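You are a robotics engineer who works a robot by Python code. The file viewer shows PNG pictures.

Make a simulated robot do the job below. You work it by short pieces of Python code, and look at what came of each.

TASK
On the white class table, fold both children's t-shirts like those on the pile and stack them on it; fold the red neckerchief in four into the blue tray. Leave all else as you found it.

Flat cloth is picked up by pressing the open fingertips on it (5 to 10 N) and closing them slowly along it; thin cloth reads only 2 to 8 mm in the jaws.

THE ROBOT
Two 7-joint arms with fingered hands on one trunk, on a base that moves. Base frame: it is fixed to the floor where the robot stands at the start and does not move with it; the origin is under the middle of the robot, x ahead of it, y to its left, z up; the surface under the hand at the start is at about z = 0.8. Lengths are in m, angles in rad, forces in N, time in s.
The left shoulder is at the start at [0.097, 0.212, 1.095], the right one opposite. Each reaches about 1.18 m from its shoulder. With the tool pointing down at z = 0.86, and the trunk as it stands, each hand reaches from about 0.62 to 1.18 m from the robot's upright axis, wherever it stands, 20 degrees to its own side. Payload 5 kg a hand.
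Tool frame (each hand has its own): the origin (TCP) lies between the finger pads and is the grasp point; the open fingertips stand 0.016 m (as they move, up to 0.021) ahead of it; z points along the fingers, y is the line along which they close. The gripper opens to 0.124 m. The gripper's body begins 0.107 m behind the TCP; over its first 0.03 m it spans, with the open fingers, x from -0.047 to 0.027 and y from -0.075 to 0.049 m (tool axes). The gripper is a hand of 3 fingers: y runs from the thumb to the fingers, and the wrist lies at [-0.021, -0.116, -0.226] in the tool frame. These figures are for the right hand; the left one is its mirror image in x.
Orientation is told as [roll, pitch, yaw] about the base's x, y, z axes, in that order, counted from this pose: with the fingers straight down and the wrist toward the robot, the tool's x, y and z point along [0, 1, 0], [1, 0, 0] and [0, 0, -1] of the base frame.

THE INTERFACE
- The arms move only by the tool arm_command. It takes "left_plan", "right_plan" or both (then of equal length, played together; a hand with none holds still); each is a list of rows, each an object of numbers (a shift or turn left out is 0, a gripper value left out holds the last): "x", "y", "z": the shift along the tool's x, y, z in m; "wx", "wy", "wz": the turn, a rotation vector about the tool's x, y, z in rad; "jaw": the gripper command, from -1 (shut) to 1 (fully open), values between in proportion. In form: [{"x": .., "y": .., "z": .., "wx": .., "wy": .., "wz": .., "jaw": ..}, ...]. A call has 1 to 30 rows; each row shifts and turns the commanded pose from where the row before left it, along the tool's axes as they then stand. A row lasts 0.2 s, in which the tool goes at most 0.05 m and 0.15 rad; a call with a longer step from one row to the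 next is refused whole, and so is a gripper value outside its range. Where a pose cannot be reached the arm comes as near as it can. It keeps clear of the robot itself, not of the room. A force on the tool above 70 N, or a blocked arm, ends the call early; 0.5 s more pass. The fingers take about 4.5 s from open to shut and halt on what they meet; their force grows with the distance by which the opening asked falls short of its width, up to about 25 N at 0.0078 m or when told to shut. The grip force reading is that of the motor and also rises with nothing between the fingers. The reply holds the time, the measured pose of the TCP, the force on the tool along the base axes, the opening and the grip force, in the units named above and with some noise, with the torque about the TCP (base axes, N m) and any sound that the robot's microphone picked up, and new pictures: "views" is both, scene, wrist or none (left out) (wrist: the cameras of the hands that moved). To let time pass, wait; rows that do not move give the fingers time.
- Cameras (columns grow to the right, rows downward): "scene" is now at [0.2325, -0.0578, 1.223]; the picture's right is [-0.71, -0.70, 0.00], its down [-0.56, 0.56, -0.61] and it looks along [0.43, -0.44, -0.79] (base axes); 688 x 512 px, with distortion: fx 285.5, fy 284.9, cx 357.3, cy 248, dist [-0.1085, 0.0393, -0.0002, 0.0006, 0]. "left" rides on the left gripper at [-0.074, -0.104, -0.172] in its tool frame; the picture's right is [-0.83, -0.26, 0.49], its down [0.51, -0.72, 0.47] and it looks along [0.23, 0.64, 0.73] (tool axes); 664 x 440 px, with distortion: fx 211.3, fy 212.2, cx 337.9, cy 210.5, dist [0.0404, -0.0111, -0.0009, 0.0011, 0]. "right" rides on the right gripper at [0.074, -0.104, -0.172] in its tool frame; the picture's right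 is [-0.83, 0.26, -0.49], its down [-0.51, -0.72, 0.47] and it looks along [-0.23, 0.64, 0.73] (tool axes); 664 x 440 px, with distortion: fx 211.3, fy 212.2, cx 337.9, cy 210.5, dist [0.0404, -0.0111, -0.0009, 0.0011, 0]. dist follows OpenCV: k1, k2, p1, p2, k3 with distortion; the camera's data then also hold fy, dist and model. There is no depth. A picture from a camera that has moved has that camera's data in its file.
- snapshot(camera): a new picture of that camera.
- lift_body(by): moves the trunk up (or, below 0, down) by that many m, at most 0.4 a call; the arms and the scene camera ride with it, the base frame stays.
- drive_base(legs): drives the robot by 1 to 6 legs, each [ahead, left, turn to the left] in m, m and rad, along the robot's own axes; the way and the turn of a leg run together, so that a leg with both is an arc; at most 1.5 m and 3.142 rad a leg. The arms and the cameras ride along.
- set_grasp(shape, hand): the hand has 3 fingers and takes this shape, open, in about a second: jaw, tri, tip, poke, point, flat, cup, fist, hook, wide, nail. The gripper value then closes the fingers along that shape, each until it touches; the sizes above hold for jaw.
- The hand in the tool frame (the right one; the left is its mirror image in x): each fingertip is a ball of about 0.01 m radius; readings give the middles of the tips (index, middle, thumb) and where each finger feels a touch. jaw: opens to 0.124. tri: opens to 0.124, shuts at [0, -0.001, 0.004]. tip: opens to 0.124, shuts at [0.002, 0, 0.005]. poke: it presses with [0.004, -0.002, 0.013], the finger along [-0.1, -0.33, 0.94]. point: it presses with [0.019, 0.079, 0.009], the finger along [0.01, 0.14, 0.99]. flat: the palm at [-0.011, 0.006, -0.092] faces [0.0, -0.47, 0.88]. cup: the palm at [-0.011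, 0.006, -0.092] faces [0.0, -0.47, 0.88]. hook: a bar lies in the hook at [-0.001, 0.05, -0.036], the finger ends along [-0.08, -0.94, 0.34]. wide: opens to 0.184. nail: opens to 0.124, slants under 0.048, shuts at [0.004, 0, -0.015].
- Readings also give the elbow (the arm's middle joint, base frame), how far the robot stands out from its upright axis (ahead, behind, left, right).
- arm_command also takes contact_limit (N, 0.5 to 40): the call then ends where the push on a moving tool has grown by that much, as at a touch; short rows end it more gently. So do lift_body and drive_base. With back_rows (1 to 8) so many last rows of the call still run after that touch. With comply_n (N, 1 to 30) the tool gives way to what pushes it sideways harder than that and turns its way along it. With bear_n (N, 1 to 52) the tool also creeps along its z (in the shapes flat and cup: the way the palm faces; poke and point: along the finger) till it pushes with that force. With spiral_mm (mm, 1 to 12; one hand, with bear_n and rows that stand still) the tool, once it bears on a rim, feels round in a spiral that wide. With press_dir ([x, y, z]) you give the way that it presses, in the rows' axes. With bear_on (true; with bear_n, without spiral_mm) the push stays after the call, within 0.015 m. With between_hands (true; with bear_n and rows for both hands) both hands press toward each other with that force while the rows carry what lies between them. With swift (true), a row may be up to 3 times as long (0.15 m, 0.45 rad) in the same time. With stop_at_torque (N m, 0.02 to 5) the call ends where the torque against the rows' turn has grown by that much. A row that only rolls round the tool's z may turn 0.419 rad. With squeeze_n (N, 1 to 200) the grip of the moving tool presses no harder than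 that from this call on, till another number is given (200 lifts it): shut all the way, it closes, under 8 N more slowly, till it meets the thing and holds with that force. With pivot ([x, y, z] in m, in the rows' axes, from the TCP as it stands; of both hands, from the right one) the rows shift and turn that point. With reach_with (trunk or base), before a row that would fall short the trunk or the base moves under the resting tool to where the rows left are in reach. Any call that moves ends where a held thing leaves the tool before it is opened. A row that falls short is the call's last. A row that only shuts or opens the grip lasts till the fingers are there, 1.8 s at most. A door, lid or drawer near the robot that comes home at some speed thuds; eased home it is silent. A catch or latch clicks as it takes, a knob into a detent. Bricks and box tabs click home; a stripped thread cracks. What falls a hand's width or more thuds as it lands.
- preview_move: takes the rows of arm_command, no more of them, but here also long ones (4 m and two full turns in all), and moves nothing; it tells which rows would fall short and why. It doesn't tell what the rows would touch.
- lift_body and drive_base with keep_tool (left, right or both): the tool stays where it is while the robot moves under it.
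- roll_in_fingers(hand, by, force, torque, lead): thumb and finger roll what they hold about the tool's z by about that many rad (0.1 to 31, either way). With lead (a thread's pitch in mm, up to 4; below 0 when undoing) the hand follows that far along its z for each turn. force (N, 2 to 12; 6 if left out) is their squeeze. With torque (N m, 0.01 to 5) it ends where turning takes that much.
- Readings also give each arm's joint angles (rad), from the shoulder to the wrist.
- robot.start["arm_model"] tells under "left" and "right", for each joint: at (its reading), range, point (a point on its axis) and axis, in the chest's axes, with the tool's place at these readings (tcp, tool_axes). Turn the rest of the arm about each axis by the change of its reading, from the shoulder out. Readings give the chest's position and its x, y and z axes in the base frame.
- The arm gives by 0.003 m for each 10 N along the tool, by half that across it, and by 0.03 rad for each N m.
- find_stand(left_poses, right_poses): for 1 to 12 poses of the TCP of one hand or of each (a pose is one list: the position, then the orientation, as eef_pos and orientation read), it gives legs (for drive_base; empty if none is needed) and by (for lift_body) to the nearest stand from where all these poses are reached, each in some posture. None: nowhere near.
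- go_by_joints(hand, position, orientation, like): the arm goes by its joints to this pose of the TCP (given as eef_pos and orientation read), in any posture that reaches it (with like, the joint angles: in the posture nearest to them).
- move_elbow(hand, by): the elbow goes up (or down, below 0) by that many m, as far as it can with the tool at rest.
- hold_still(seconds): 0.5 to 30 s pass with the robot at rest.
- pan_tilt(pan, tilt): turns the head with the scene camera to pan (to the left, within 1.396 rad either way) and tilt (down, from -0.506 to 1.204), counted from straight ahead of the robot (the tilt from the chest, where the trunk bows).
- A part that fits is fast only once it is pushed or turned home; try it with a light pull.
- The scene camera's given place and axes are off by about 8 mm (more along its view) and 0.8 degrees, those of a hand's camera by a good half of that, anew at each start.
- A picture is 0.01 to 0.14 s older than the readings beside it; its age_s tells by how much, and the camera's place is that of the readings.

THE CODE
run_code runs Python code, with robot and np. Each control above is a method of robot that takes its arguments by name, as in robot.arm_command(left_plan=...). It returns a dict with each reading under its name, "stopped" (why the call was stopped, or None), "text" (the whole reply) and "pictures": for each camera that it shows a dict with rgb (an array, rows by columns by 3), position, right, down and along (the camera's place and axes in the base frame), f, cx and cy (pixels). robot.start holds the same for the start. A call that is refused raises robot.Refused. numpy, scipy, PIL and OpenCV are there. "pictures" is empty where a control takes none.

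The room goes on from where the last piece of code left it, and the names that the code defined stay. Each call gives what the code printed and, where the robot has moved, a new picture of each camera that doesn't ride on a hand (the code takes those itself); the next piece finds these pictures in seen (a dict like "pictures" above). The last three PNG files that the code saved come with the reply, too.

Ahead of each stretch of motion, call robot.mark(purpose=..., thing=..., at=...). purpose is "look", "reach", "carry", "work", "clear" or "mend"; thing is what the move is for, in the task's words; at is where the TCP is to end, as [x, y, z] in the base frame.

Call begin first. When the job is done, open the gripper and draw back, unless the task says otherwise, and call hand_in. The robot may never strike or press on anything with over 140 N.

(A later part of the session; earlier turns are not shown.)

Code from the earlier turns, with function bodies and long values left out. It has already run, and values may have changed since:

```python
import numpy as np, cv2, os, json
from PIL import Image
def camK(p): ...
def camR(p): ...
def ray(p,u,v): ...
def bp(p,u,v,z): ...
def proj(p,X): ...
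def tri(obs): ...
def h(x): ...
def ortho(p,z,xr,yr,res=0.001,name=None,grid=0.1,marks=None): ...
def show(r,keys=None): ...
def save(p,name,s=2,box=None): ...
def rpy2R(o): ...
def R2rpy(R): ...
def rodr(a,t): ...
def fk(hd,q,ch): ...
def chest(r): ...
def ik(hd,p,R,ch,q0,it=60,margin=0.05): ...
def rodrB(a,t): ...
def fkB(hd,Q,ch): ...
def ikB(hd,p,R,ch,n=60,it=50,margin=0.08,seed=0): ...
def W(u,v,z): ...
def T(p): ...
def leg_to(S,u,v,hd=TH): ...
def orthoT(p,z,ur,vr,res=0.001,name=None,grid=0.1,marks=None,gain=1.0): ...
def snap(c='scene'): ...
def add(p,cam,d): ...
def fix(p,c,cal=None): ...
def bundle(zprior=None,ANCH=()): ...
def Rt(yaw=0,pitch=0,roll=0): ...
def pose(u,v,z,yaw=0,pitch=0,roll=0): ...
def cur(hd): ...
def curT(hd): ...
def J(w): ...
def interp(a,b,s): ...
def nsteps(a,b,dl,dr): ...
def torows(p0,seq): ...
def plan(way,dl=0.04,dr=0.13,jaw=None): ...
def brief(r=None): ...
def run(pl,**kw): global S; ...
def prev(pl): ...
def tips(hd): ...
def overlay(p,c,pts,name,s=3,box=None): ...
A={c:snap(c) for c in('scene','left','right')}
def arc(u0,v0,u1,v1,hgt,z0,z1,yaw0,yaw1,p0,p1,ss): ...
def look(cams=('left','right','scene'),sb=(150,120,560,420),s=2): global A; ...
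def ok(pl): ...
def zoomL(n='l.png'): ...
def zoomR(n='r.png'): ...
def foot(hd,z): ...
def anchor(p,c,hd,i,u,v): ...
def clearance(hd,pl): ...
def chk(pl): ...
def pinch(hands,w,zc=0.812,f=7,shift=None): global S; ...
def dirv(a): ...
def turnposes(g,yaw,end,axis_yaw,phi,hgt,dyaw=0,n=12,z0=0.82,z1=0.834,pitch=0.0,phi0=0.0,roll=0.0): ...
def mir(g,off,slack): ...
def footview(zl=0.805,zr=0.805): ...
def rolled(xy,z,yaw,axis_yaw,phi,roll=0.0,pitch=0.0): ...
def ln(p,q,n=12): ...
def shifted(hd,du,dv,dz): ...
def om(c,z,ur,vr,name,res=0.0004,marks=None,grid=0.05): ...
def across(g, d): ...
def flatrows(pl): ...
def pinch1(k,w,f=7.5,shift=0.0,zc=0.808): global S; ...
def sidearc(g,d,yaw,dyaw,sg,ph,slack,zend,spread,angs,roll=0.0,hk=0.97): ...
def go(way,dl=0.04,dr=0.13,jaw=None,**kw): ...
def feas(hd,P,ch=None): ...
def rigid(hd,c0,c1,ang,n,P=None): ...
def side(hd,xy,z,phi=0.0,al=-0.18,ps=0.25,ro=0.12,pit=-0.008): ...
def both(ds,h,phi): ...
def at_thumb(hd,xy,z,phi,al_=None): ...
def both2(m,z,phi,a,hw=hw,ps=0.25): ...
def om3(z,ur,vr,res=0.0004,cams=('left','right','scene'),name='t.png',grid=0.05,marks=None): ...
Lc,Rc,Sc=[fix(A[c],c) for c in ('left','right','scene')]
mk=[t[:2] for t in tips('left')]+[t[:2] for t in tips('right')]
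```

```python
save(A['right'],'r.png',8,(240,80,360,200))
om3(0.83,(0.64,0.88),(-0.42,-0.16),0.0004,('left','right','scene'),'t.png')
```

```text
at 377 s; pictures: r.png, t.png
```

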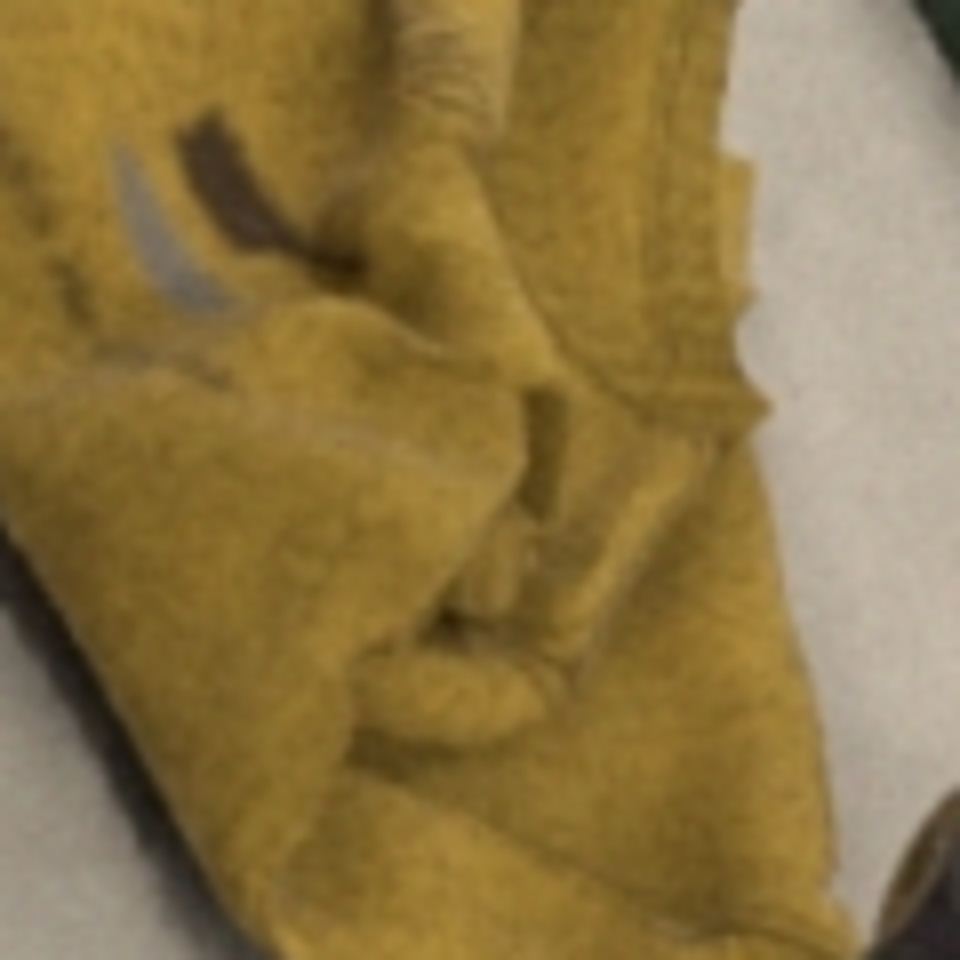

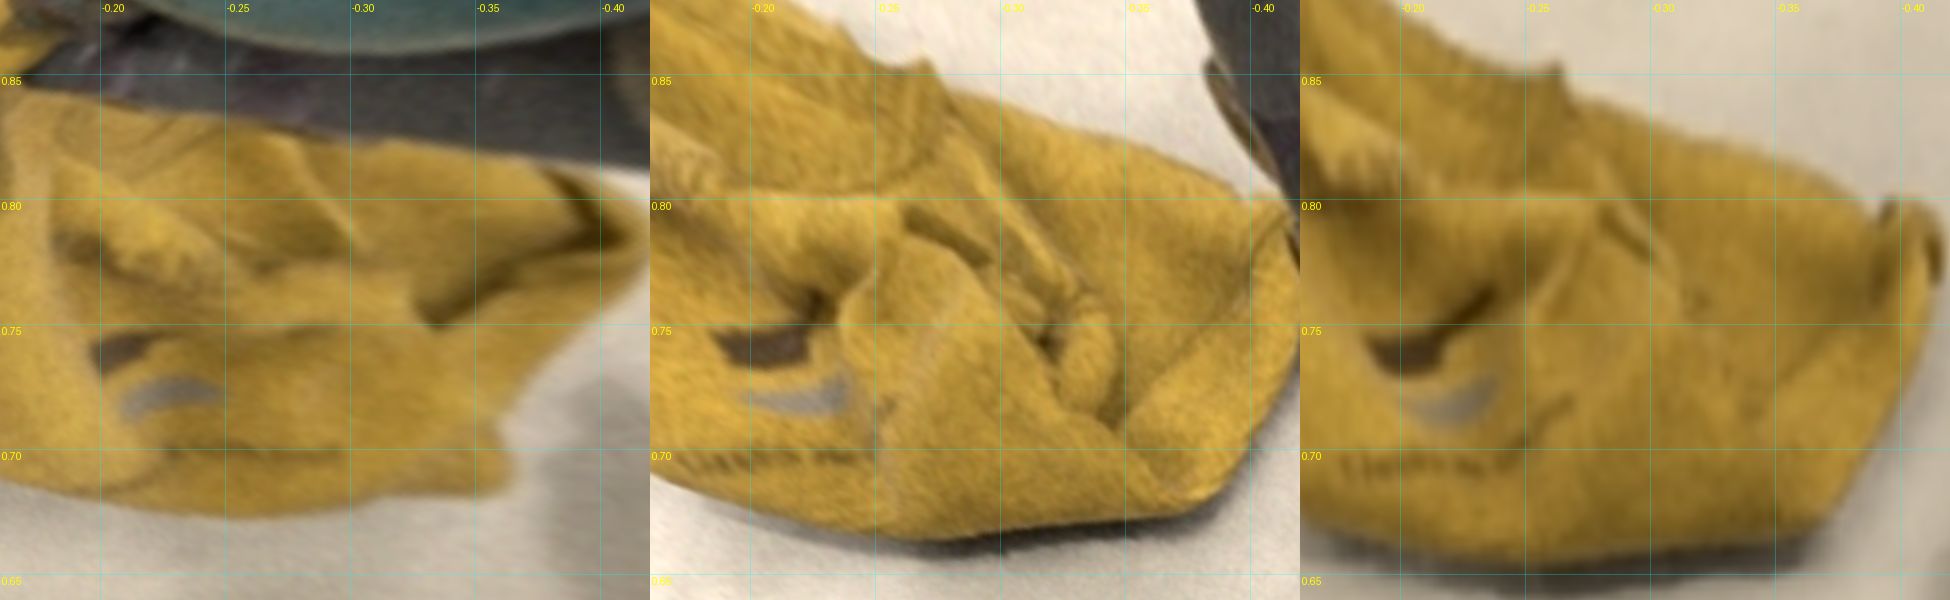

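```python
R1=fix(A['right'],'right')
robot.mark(purpose='mend',thing='yellow t-shirt',at=[float(x) for x in W(0.762,-0.328,0.833)])
go({'right':[pose(0.757,-0.345,0.89,0.65,0.012,0.1)]},dl=0.035,jaw={'right':J(0.04)})
look(['right'])
mk=[t[:2] for t in tips('right')]
for z in (0.815,0.83):
    ims=[]
    for p in (R1,fix(A['right'],'right'),fix(A['scene'],'scene')):
        orthoT(p,z,(0.68,0.88),(-0.42,-0.22),0.0004,'t.png',grid=0.02,gain=1.3,marks=mk); ims.append(np.array(Image.open('t.png').convert('RGB')))
    Image.fromarray(np.hstack(ims)).save(f'z{z}.png')
save(A['right'],'r.png',6,(230,160,400,320))
```

```text
reach True {'right': (0.14, 'elbow', 'pile', 4)}
t 379.1 stopped None
  left [ 0.8496 -0.101   0.9417 -1.9     0.021   0.005 ] F [-0.1, -0.3, -0.6] w 0.0 g 25.1 elb [0.49 0.15 1.23]
  right [ 0.7565 -0.3448  0.8902  0.65    0.012   0.094 ] F [0.2, 0.1, 0.2] w 0.0391 g 0.1 elb [ 0.41 -0.79  1.08]
at 380 s; pictures: scene, t.png, z0.83.png, r.png
```

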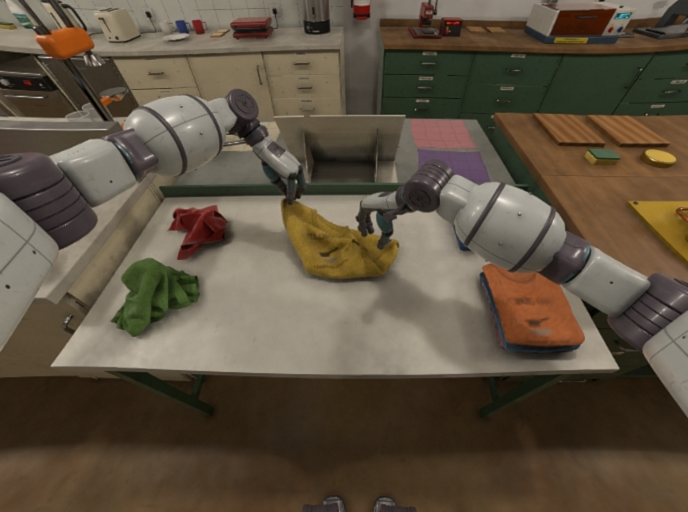

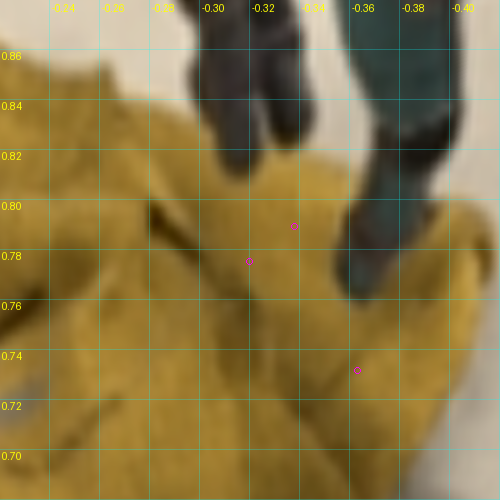

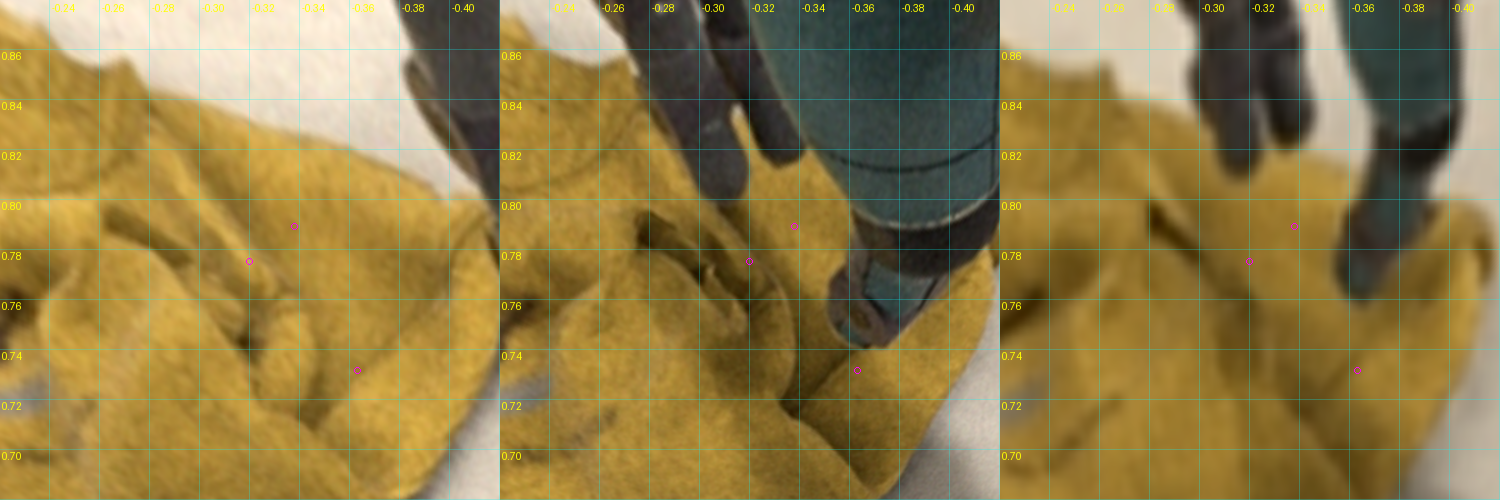

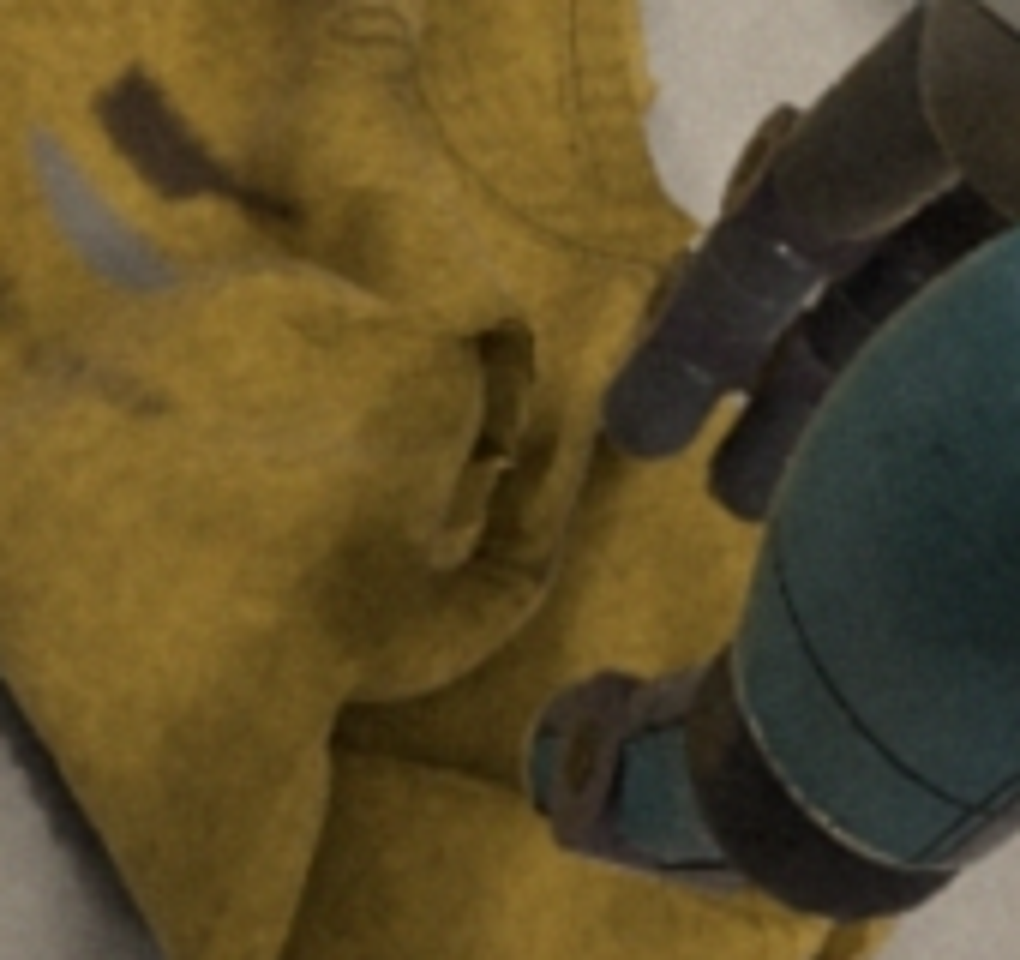

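```python
go({'right':[pose(0.762,-0.323,0.86,0.45,0.012,0.0),pose(0.762,-0.323,0.829,0.45,0.012,0.0)]},dl=[0.02,0.01])
S=robot.arm_command(right_plan=[{'jaw':-1}]*2); brief()
go({'right':[pose(0.765,-0.33,0.88,0.55,0.012,0.0),pose(0.80,-0.39,0.96,1.1,0.012,0.0)],'left':[pose(0.845,-0.10,0.95,-1.85,0.012,0),pose(0.83,-0.10,0.98,-1.7,0.012,0)]},dl=[0.015,0.025])
look(['left','right'])
save(A['scene'],'a.png',5,(240,160,470,330))
```

```text
reach True {'right': (0.107, 'palm', 'table', 5)}
t 381.1 stopped None
  left [ 0.8499 -0.1008  0.9413 -1.899   0.021   0.003 ] F [0.3, -0.3, -0.7] w 0.0 g 24.8 elb [0.49 0.15 1.23]
  right [ 0.7632 -0.3221  0.8284  0.448   0.014   0.003 ] F [0.1, 0.1, 0.3] w 0.0391 g 0.0 elb [ 0.41 -0.75  1.04]
t 383.6 stopped None
  left [ 0.8499 -0.1006  0.9412 -1.899   0.021   0.003 ] F [0.2, -0.3, -0.7] w 0.0 g 25.3 elb [0.49 0.15 1.23]
  right [ 0.7629 -0.322   0.8285  0.448   0.014   0.003 ] F [0.0, 0.2, 0.2] w 0.0 g 25.0 elb [ 0.41 -0.75  1.04]
reach True {'right': (0.112, 'elbow', 'pile', 0), 'left': (0.175, 'wrist', 'carton', 0)}
t 386.2 stopped None
  left [ 0.8298 -0.0997  0.9797 -1.707   0.01    0.    ] F [0.4, -0.6, -0.8] w 0.0 g 24.9 elb [0.46 0.19 1.24]
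  right [ 0.8001 -0.3896  0.96    1.106   0.009   0.    ] F [0.2, 0.2, 0.0] w 0.0 g 3.6 elb [ 0.44 -0.8   1.14]
at 387 s; pictures: scene, l.png, r.png, a.png
```

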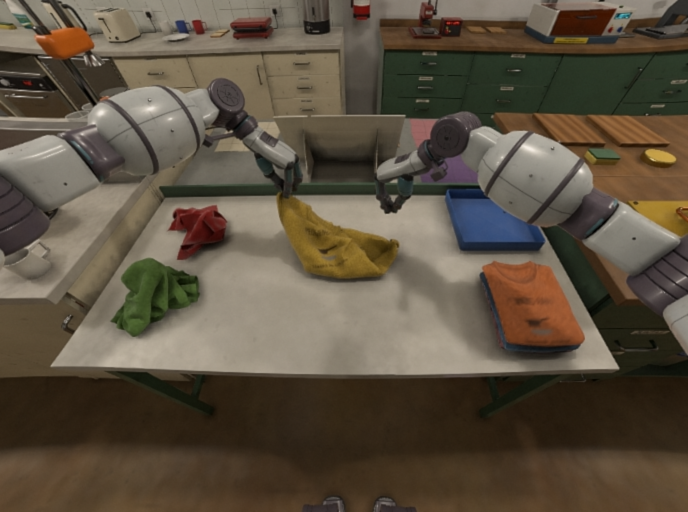

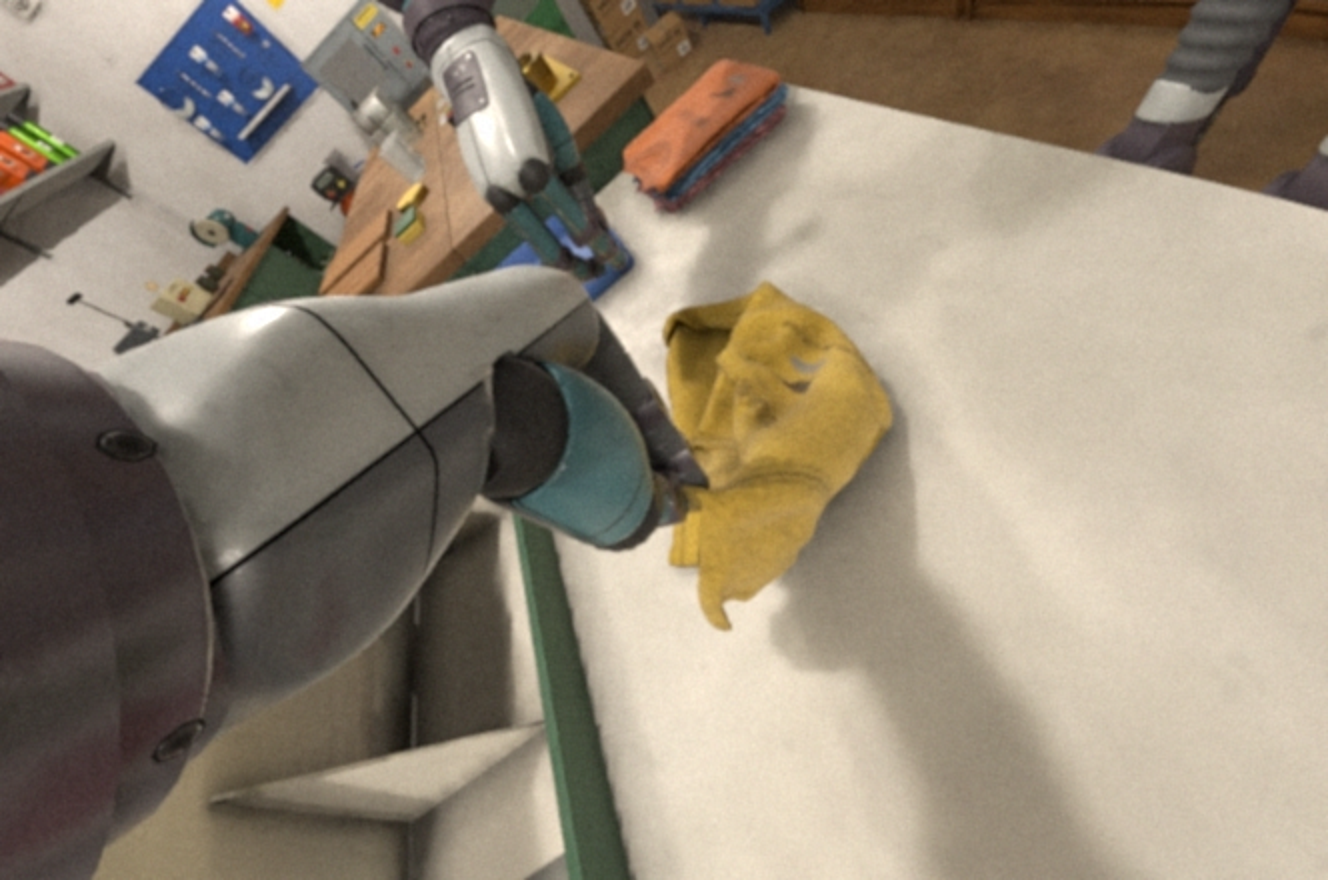

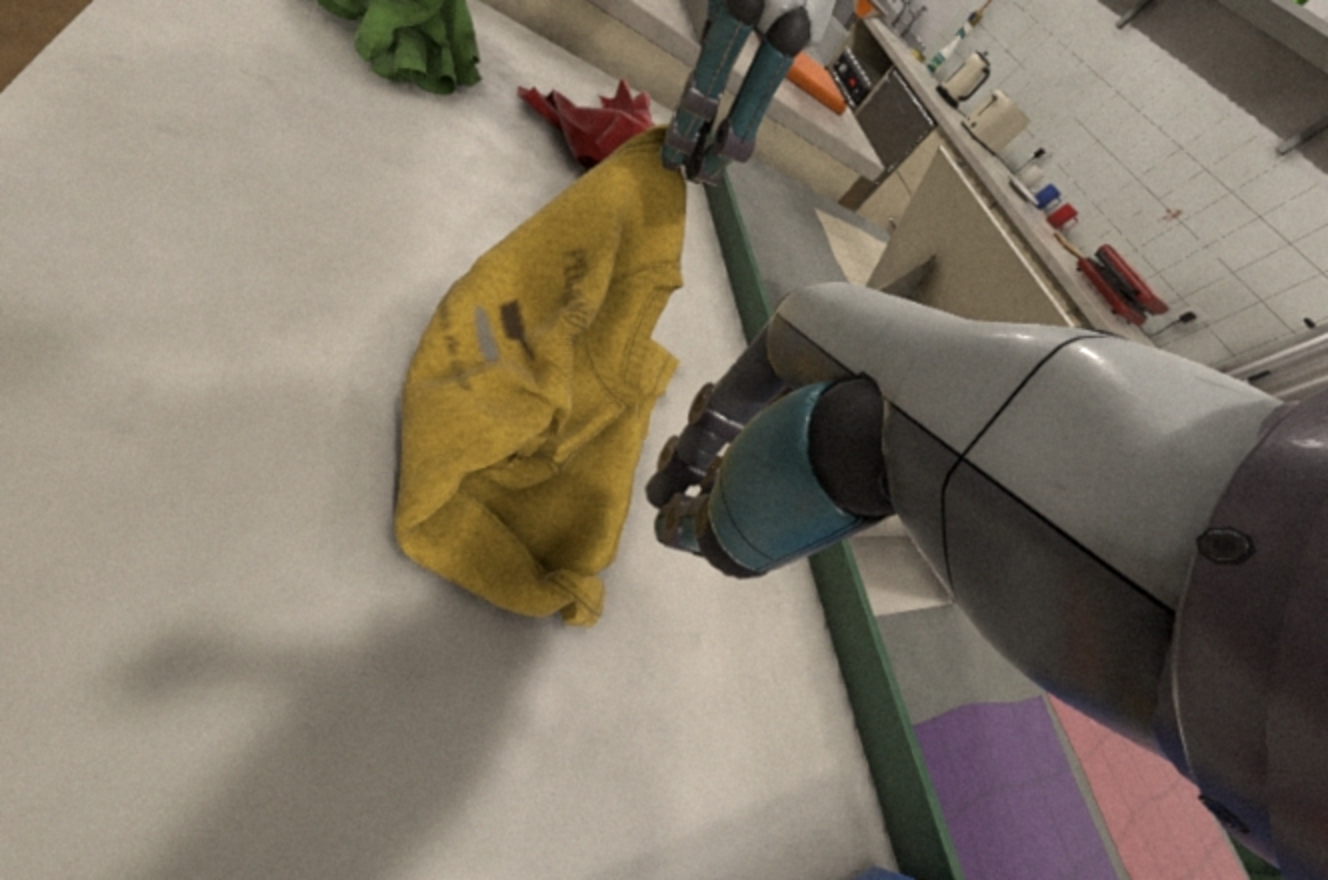

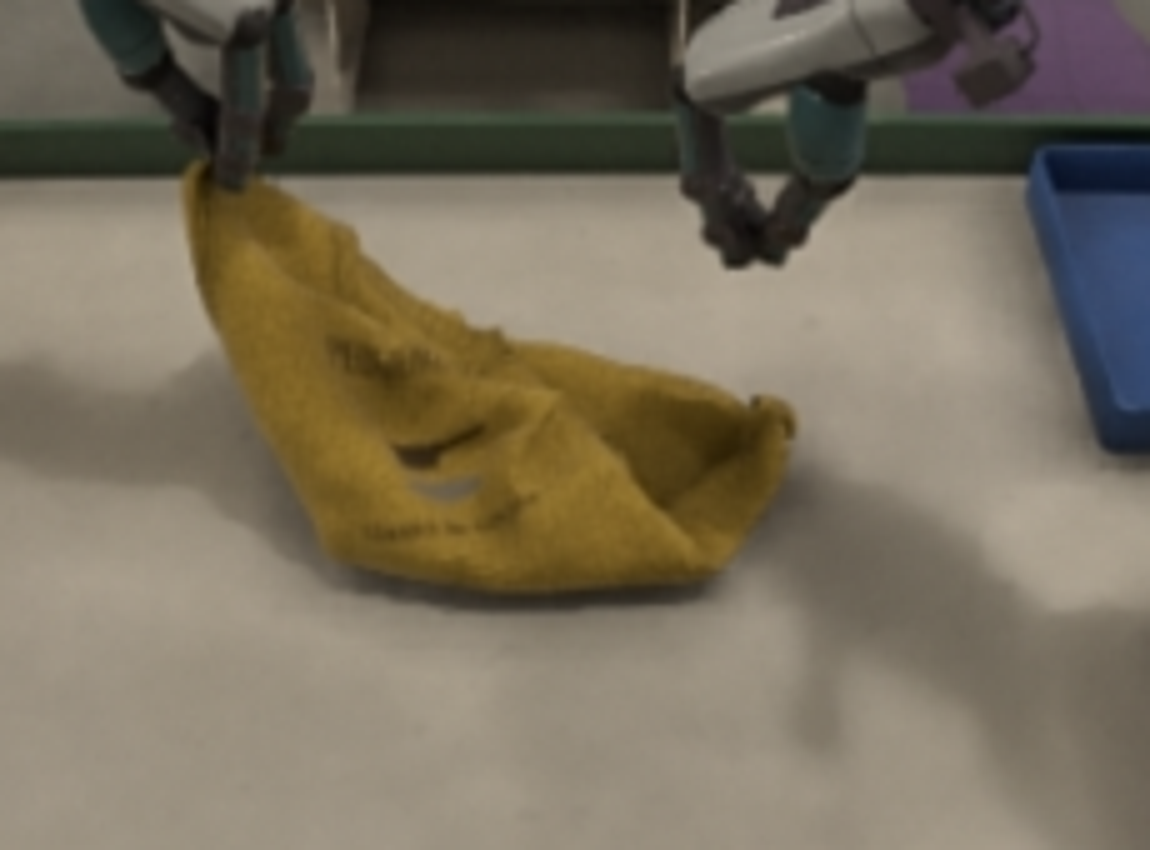

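```python
go({'left':[pose(0.80,-0.11,1.10,-1.65,0.1,0),pose(0.78,-0.12,1.19,-1.6,0.15,0)],'right':[pose(0.76,-0.42,0.97,1.1,0,0),pose(0.72,-0.43,0.98,1.1,-0.2,0)]},dl=0.028,jaw={'right':J(0.05)})
look(['left','right'])
save(A['scene'],'a.png',4,(200,100,470,330))
```

```text
reach True {'left': (0.242, 'wrist', 'carton', 0), 'right': (0.169, 'elbow', 'bench', 7)}
t 389.9 stopped None
  left [ 0.78   -0.1209  1.191  -1.596   0.15   -0.002 ] F [0.3, -0.2, -1.0] w 0.0 g 25.3 elb [0.45 0.22 1.35]
  right [ 0.7195 -0.4302  0.9803  1.096  -0.199   0.    ] F [0.1, -0.3, 0.1] w 0.0502 g 0.1 elb [ 0.35 -0.88  1.13]
at 390 s; pictures: scene, l.png, r.png, a.png
```

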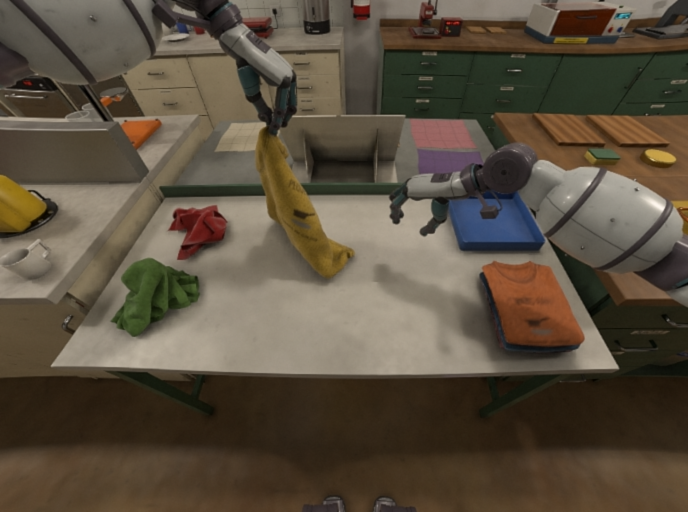

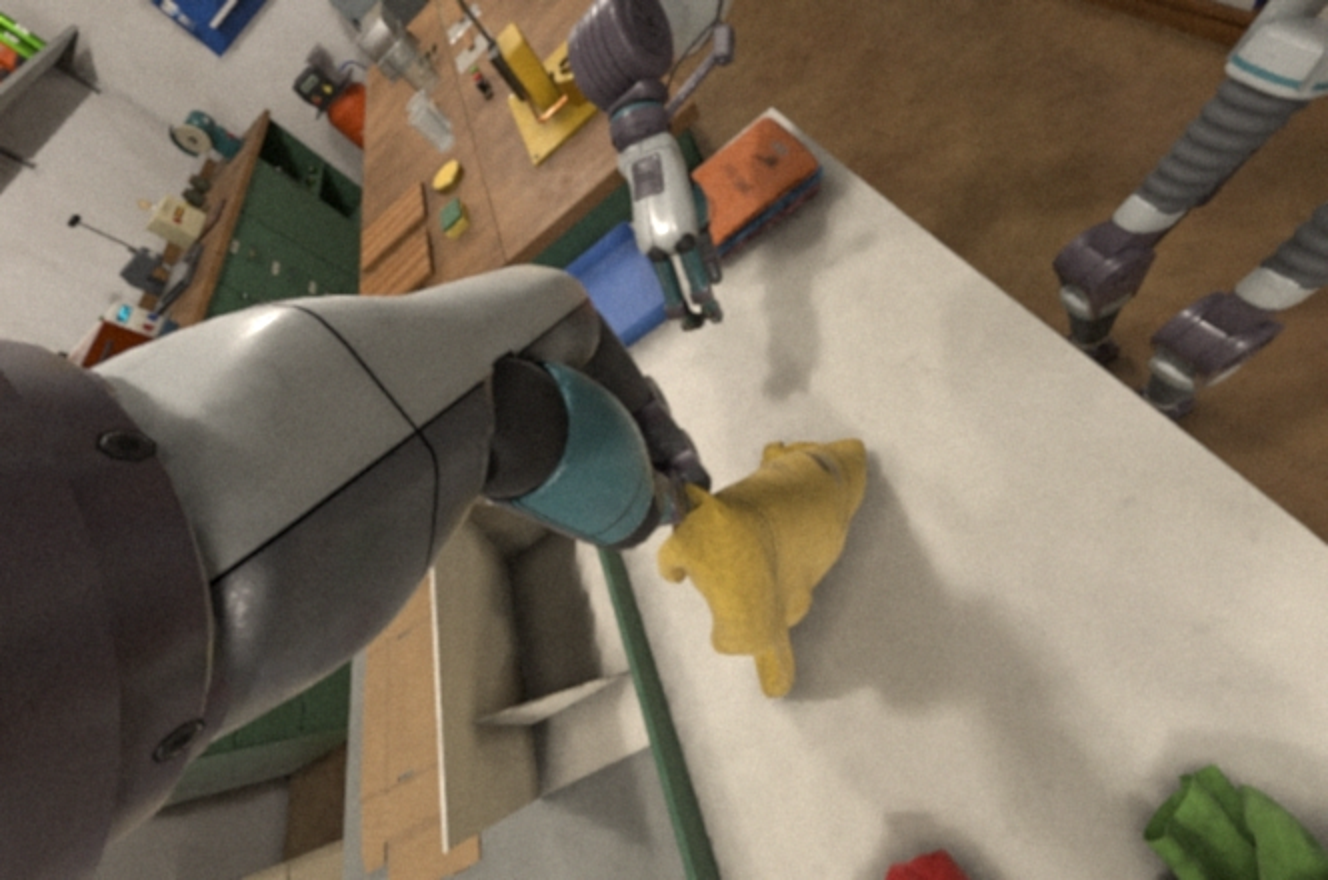

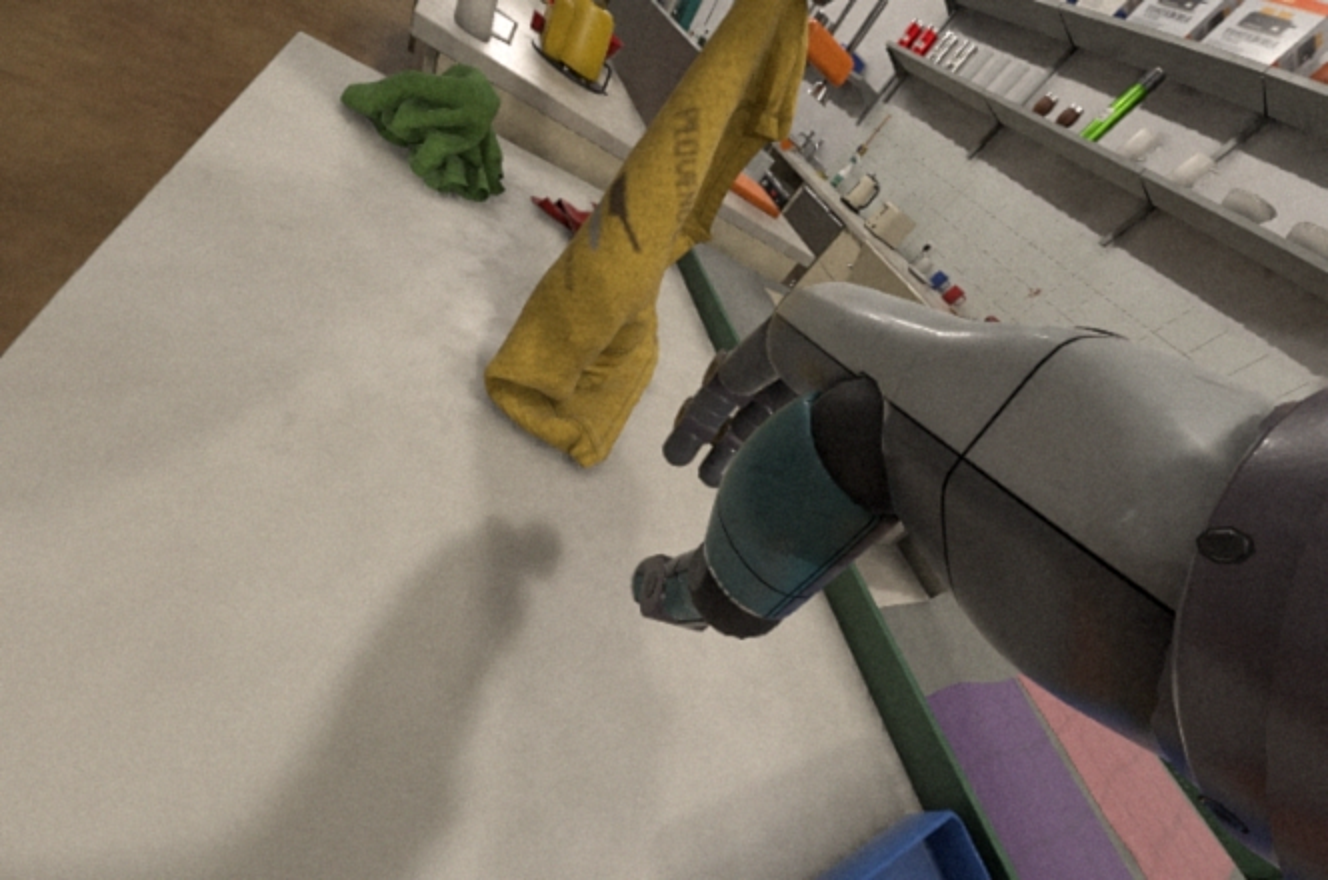

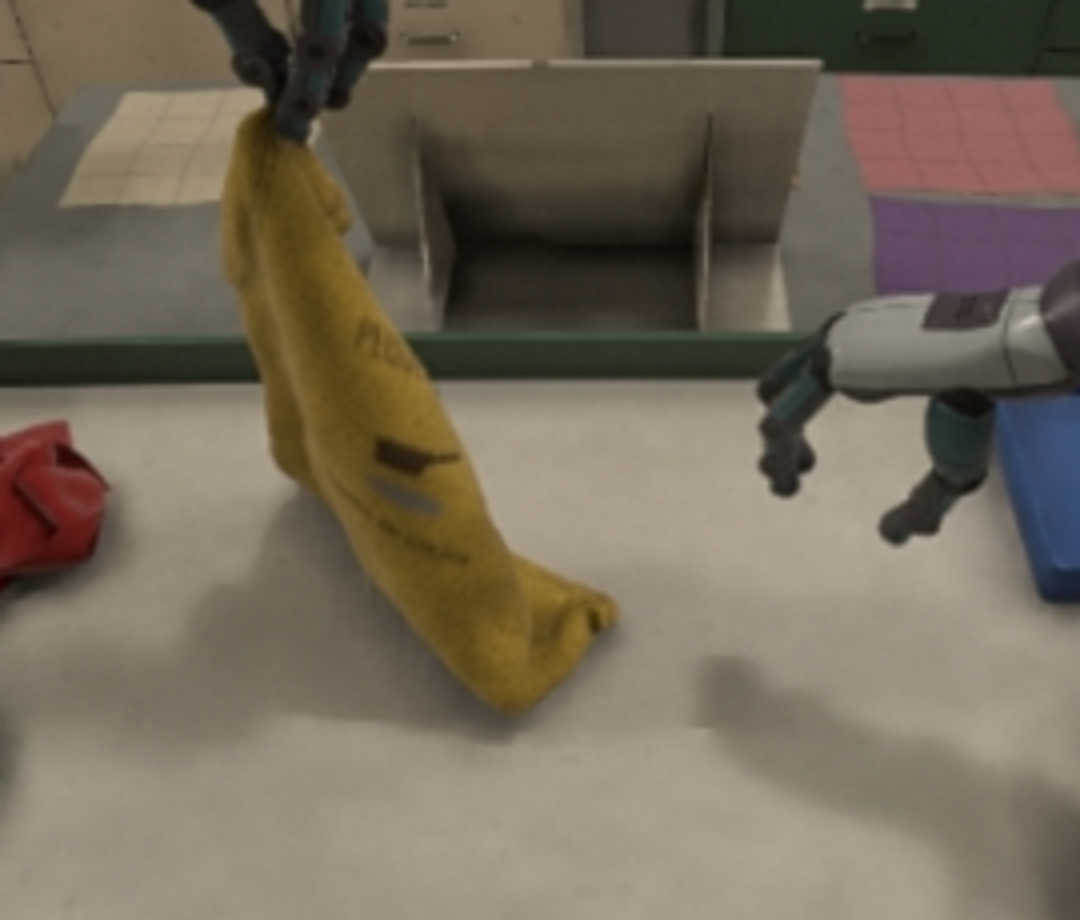

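```python
go({'left':[pose(0.70,-0.10,1.17,-1.6,0.1,0.2),pose(0.60,-0.07,1.07,-1.45,0.0,0.4),pose(0.53,-0.04,0.96,-1.3,-0.1,0.4)],'right':[pose(0.74,-0.42,0.98,1.15,-0.1,0),pose(0.76,-0.39,0.98,1.2,0,0),pose(0.77,-0.36,0.97,1.3,0.1,0)]},dl=0.028)
look(['left','right'])
save(A['scene'],'a.png',5,(200,180,420,340))
```

```text
reach True {'left': (0.225, 'palm', 'table', 14), 'right': (0.168, 'elbow', 'bench', 1)}
t 394.5 stopped None
  left [ 0.5311 -0.0388  0.9584 -1.302  -0.101   0.398 ] F [0.1, -0.5, -0.6] w 0.0 g 24.7 elb [0.14 0.38 1.3 ]
  right [ 0.7703 -0.3598  0.9704  1.303   0.101   0.    ] F [0.4, -0.1, 0.3] w 0.0502 g 0.1 elb [ 0.46 -0.77  1.15]
at 395 s; pictures: scene, l.png, r.png, a.png
```

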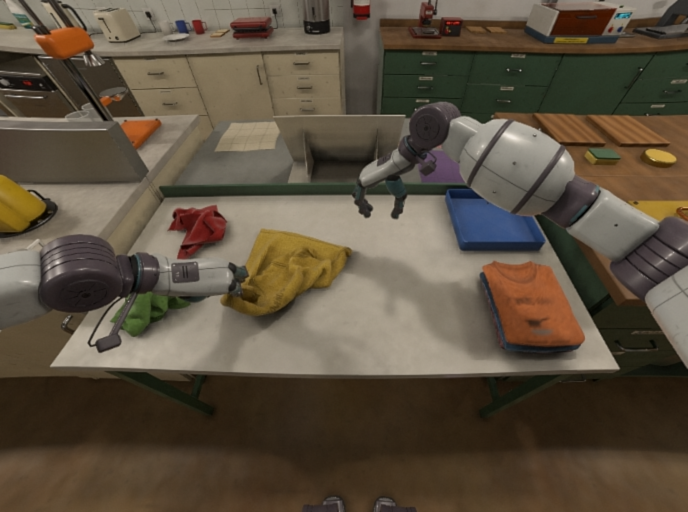

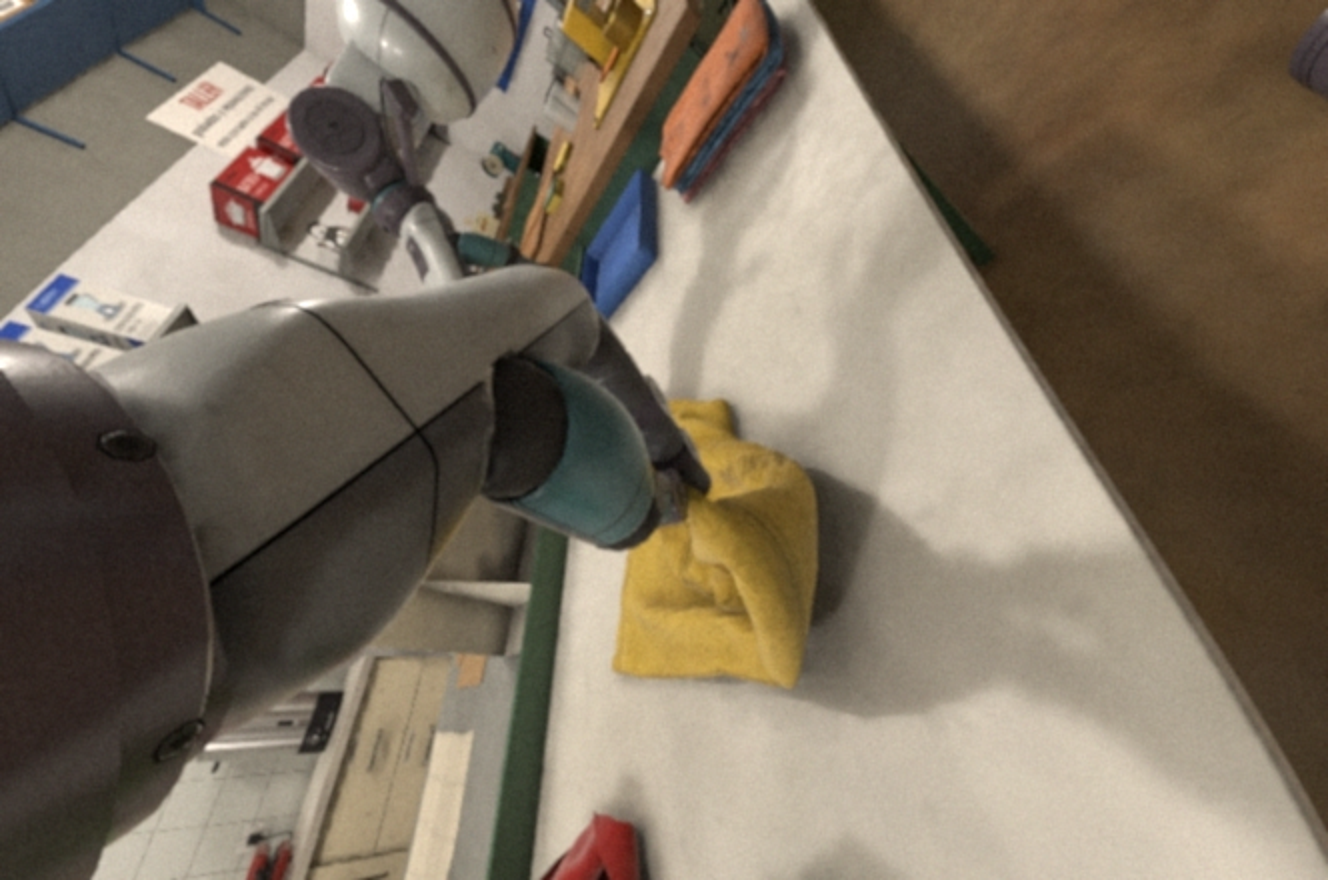

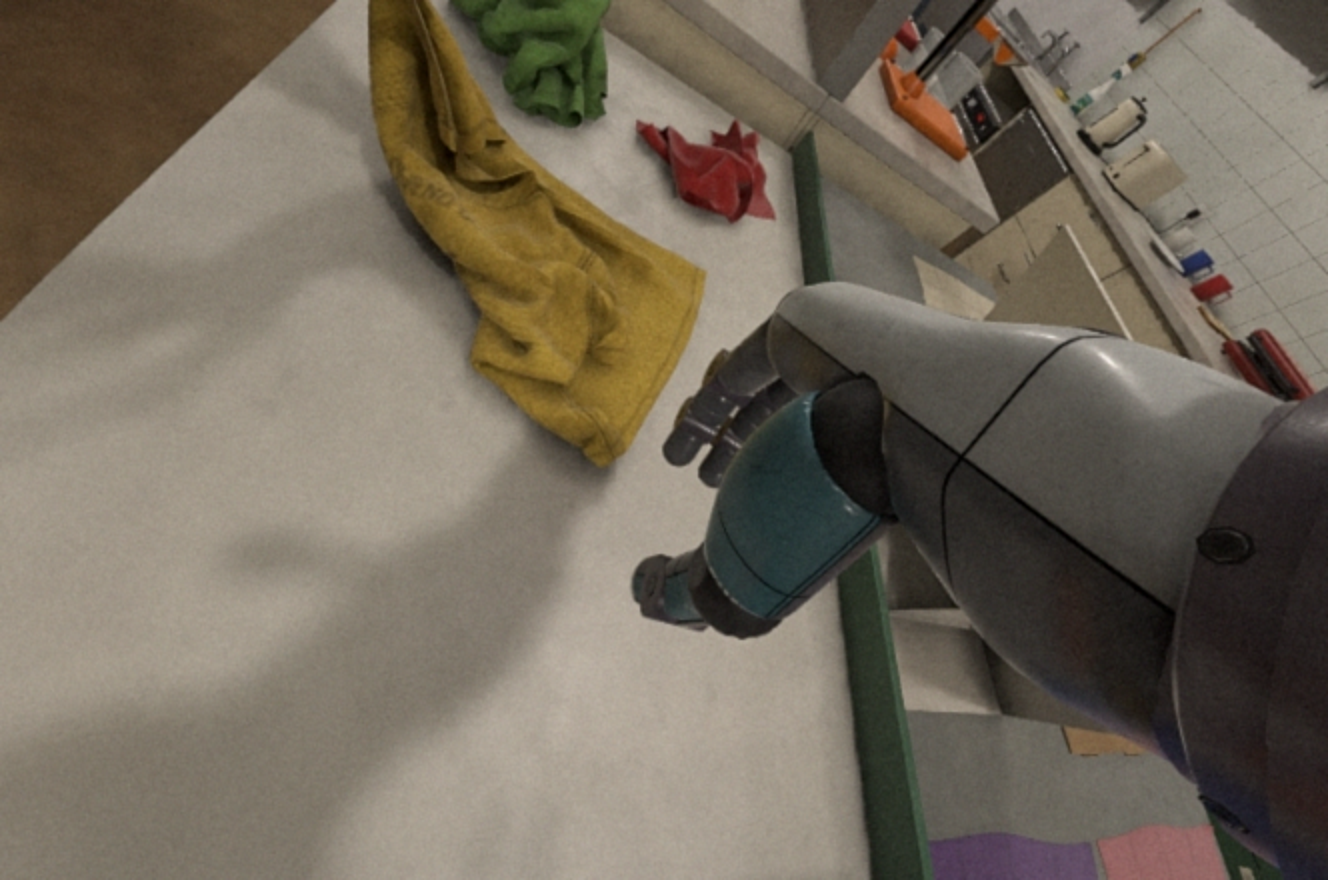

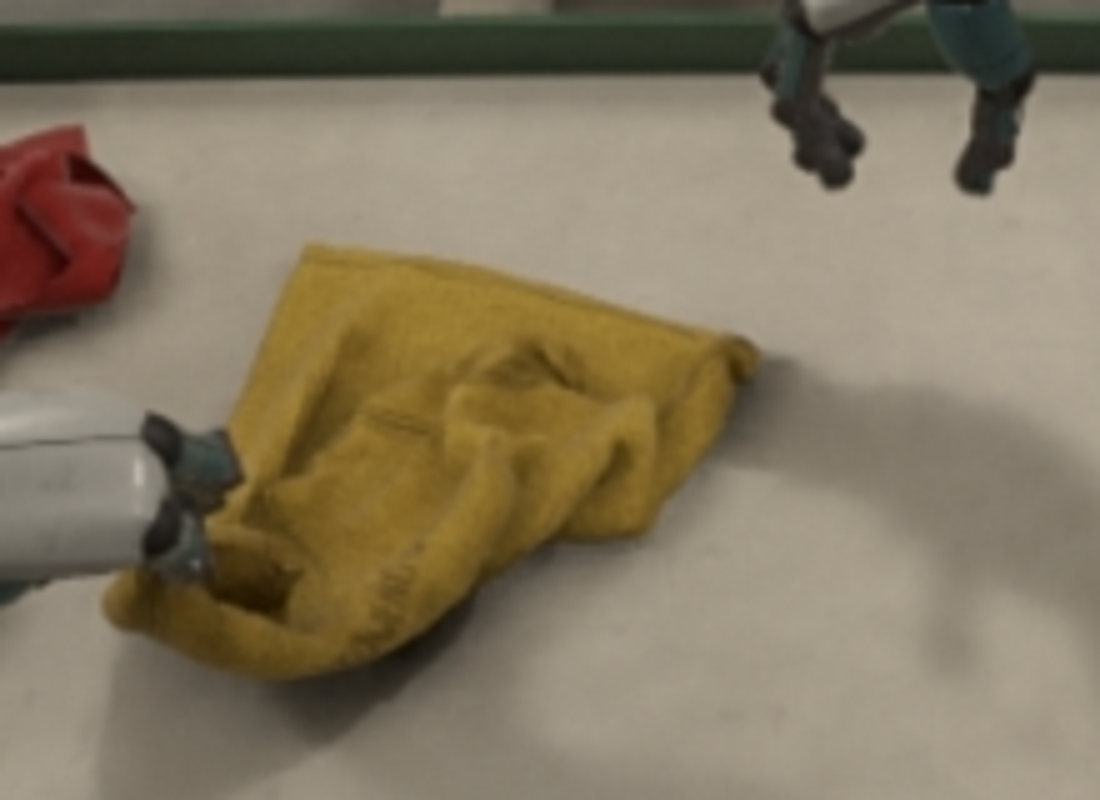

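```python
om3(0.825,(0.58,0.90),(-0.32,0.04),0.0004,('right','scene'),'t.png')
save(A['right'],'r.png',7,(200,50,370,240))
```

```text
at 395 s; pictures: t.png, r.png
```

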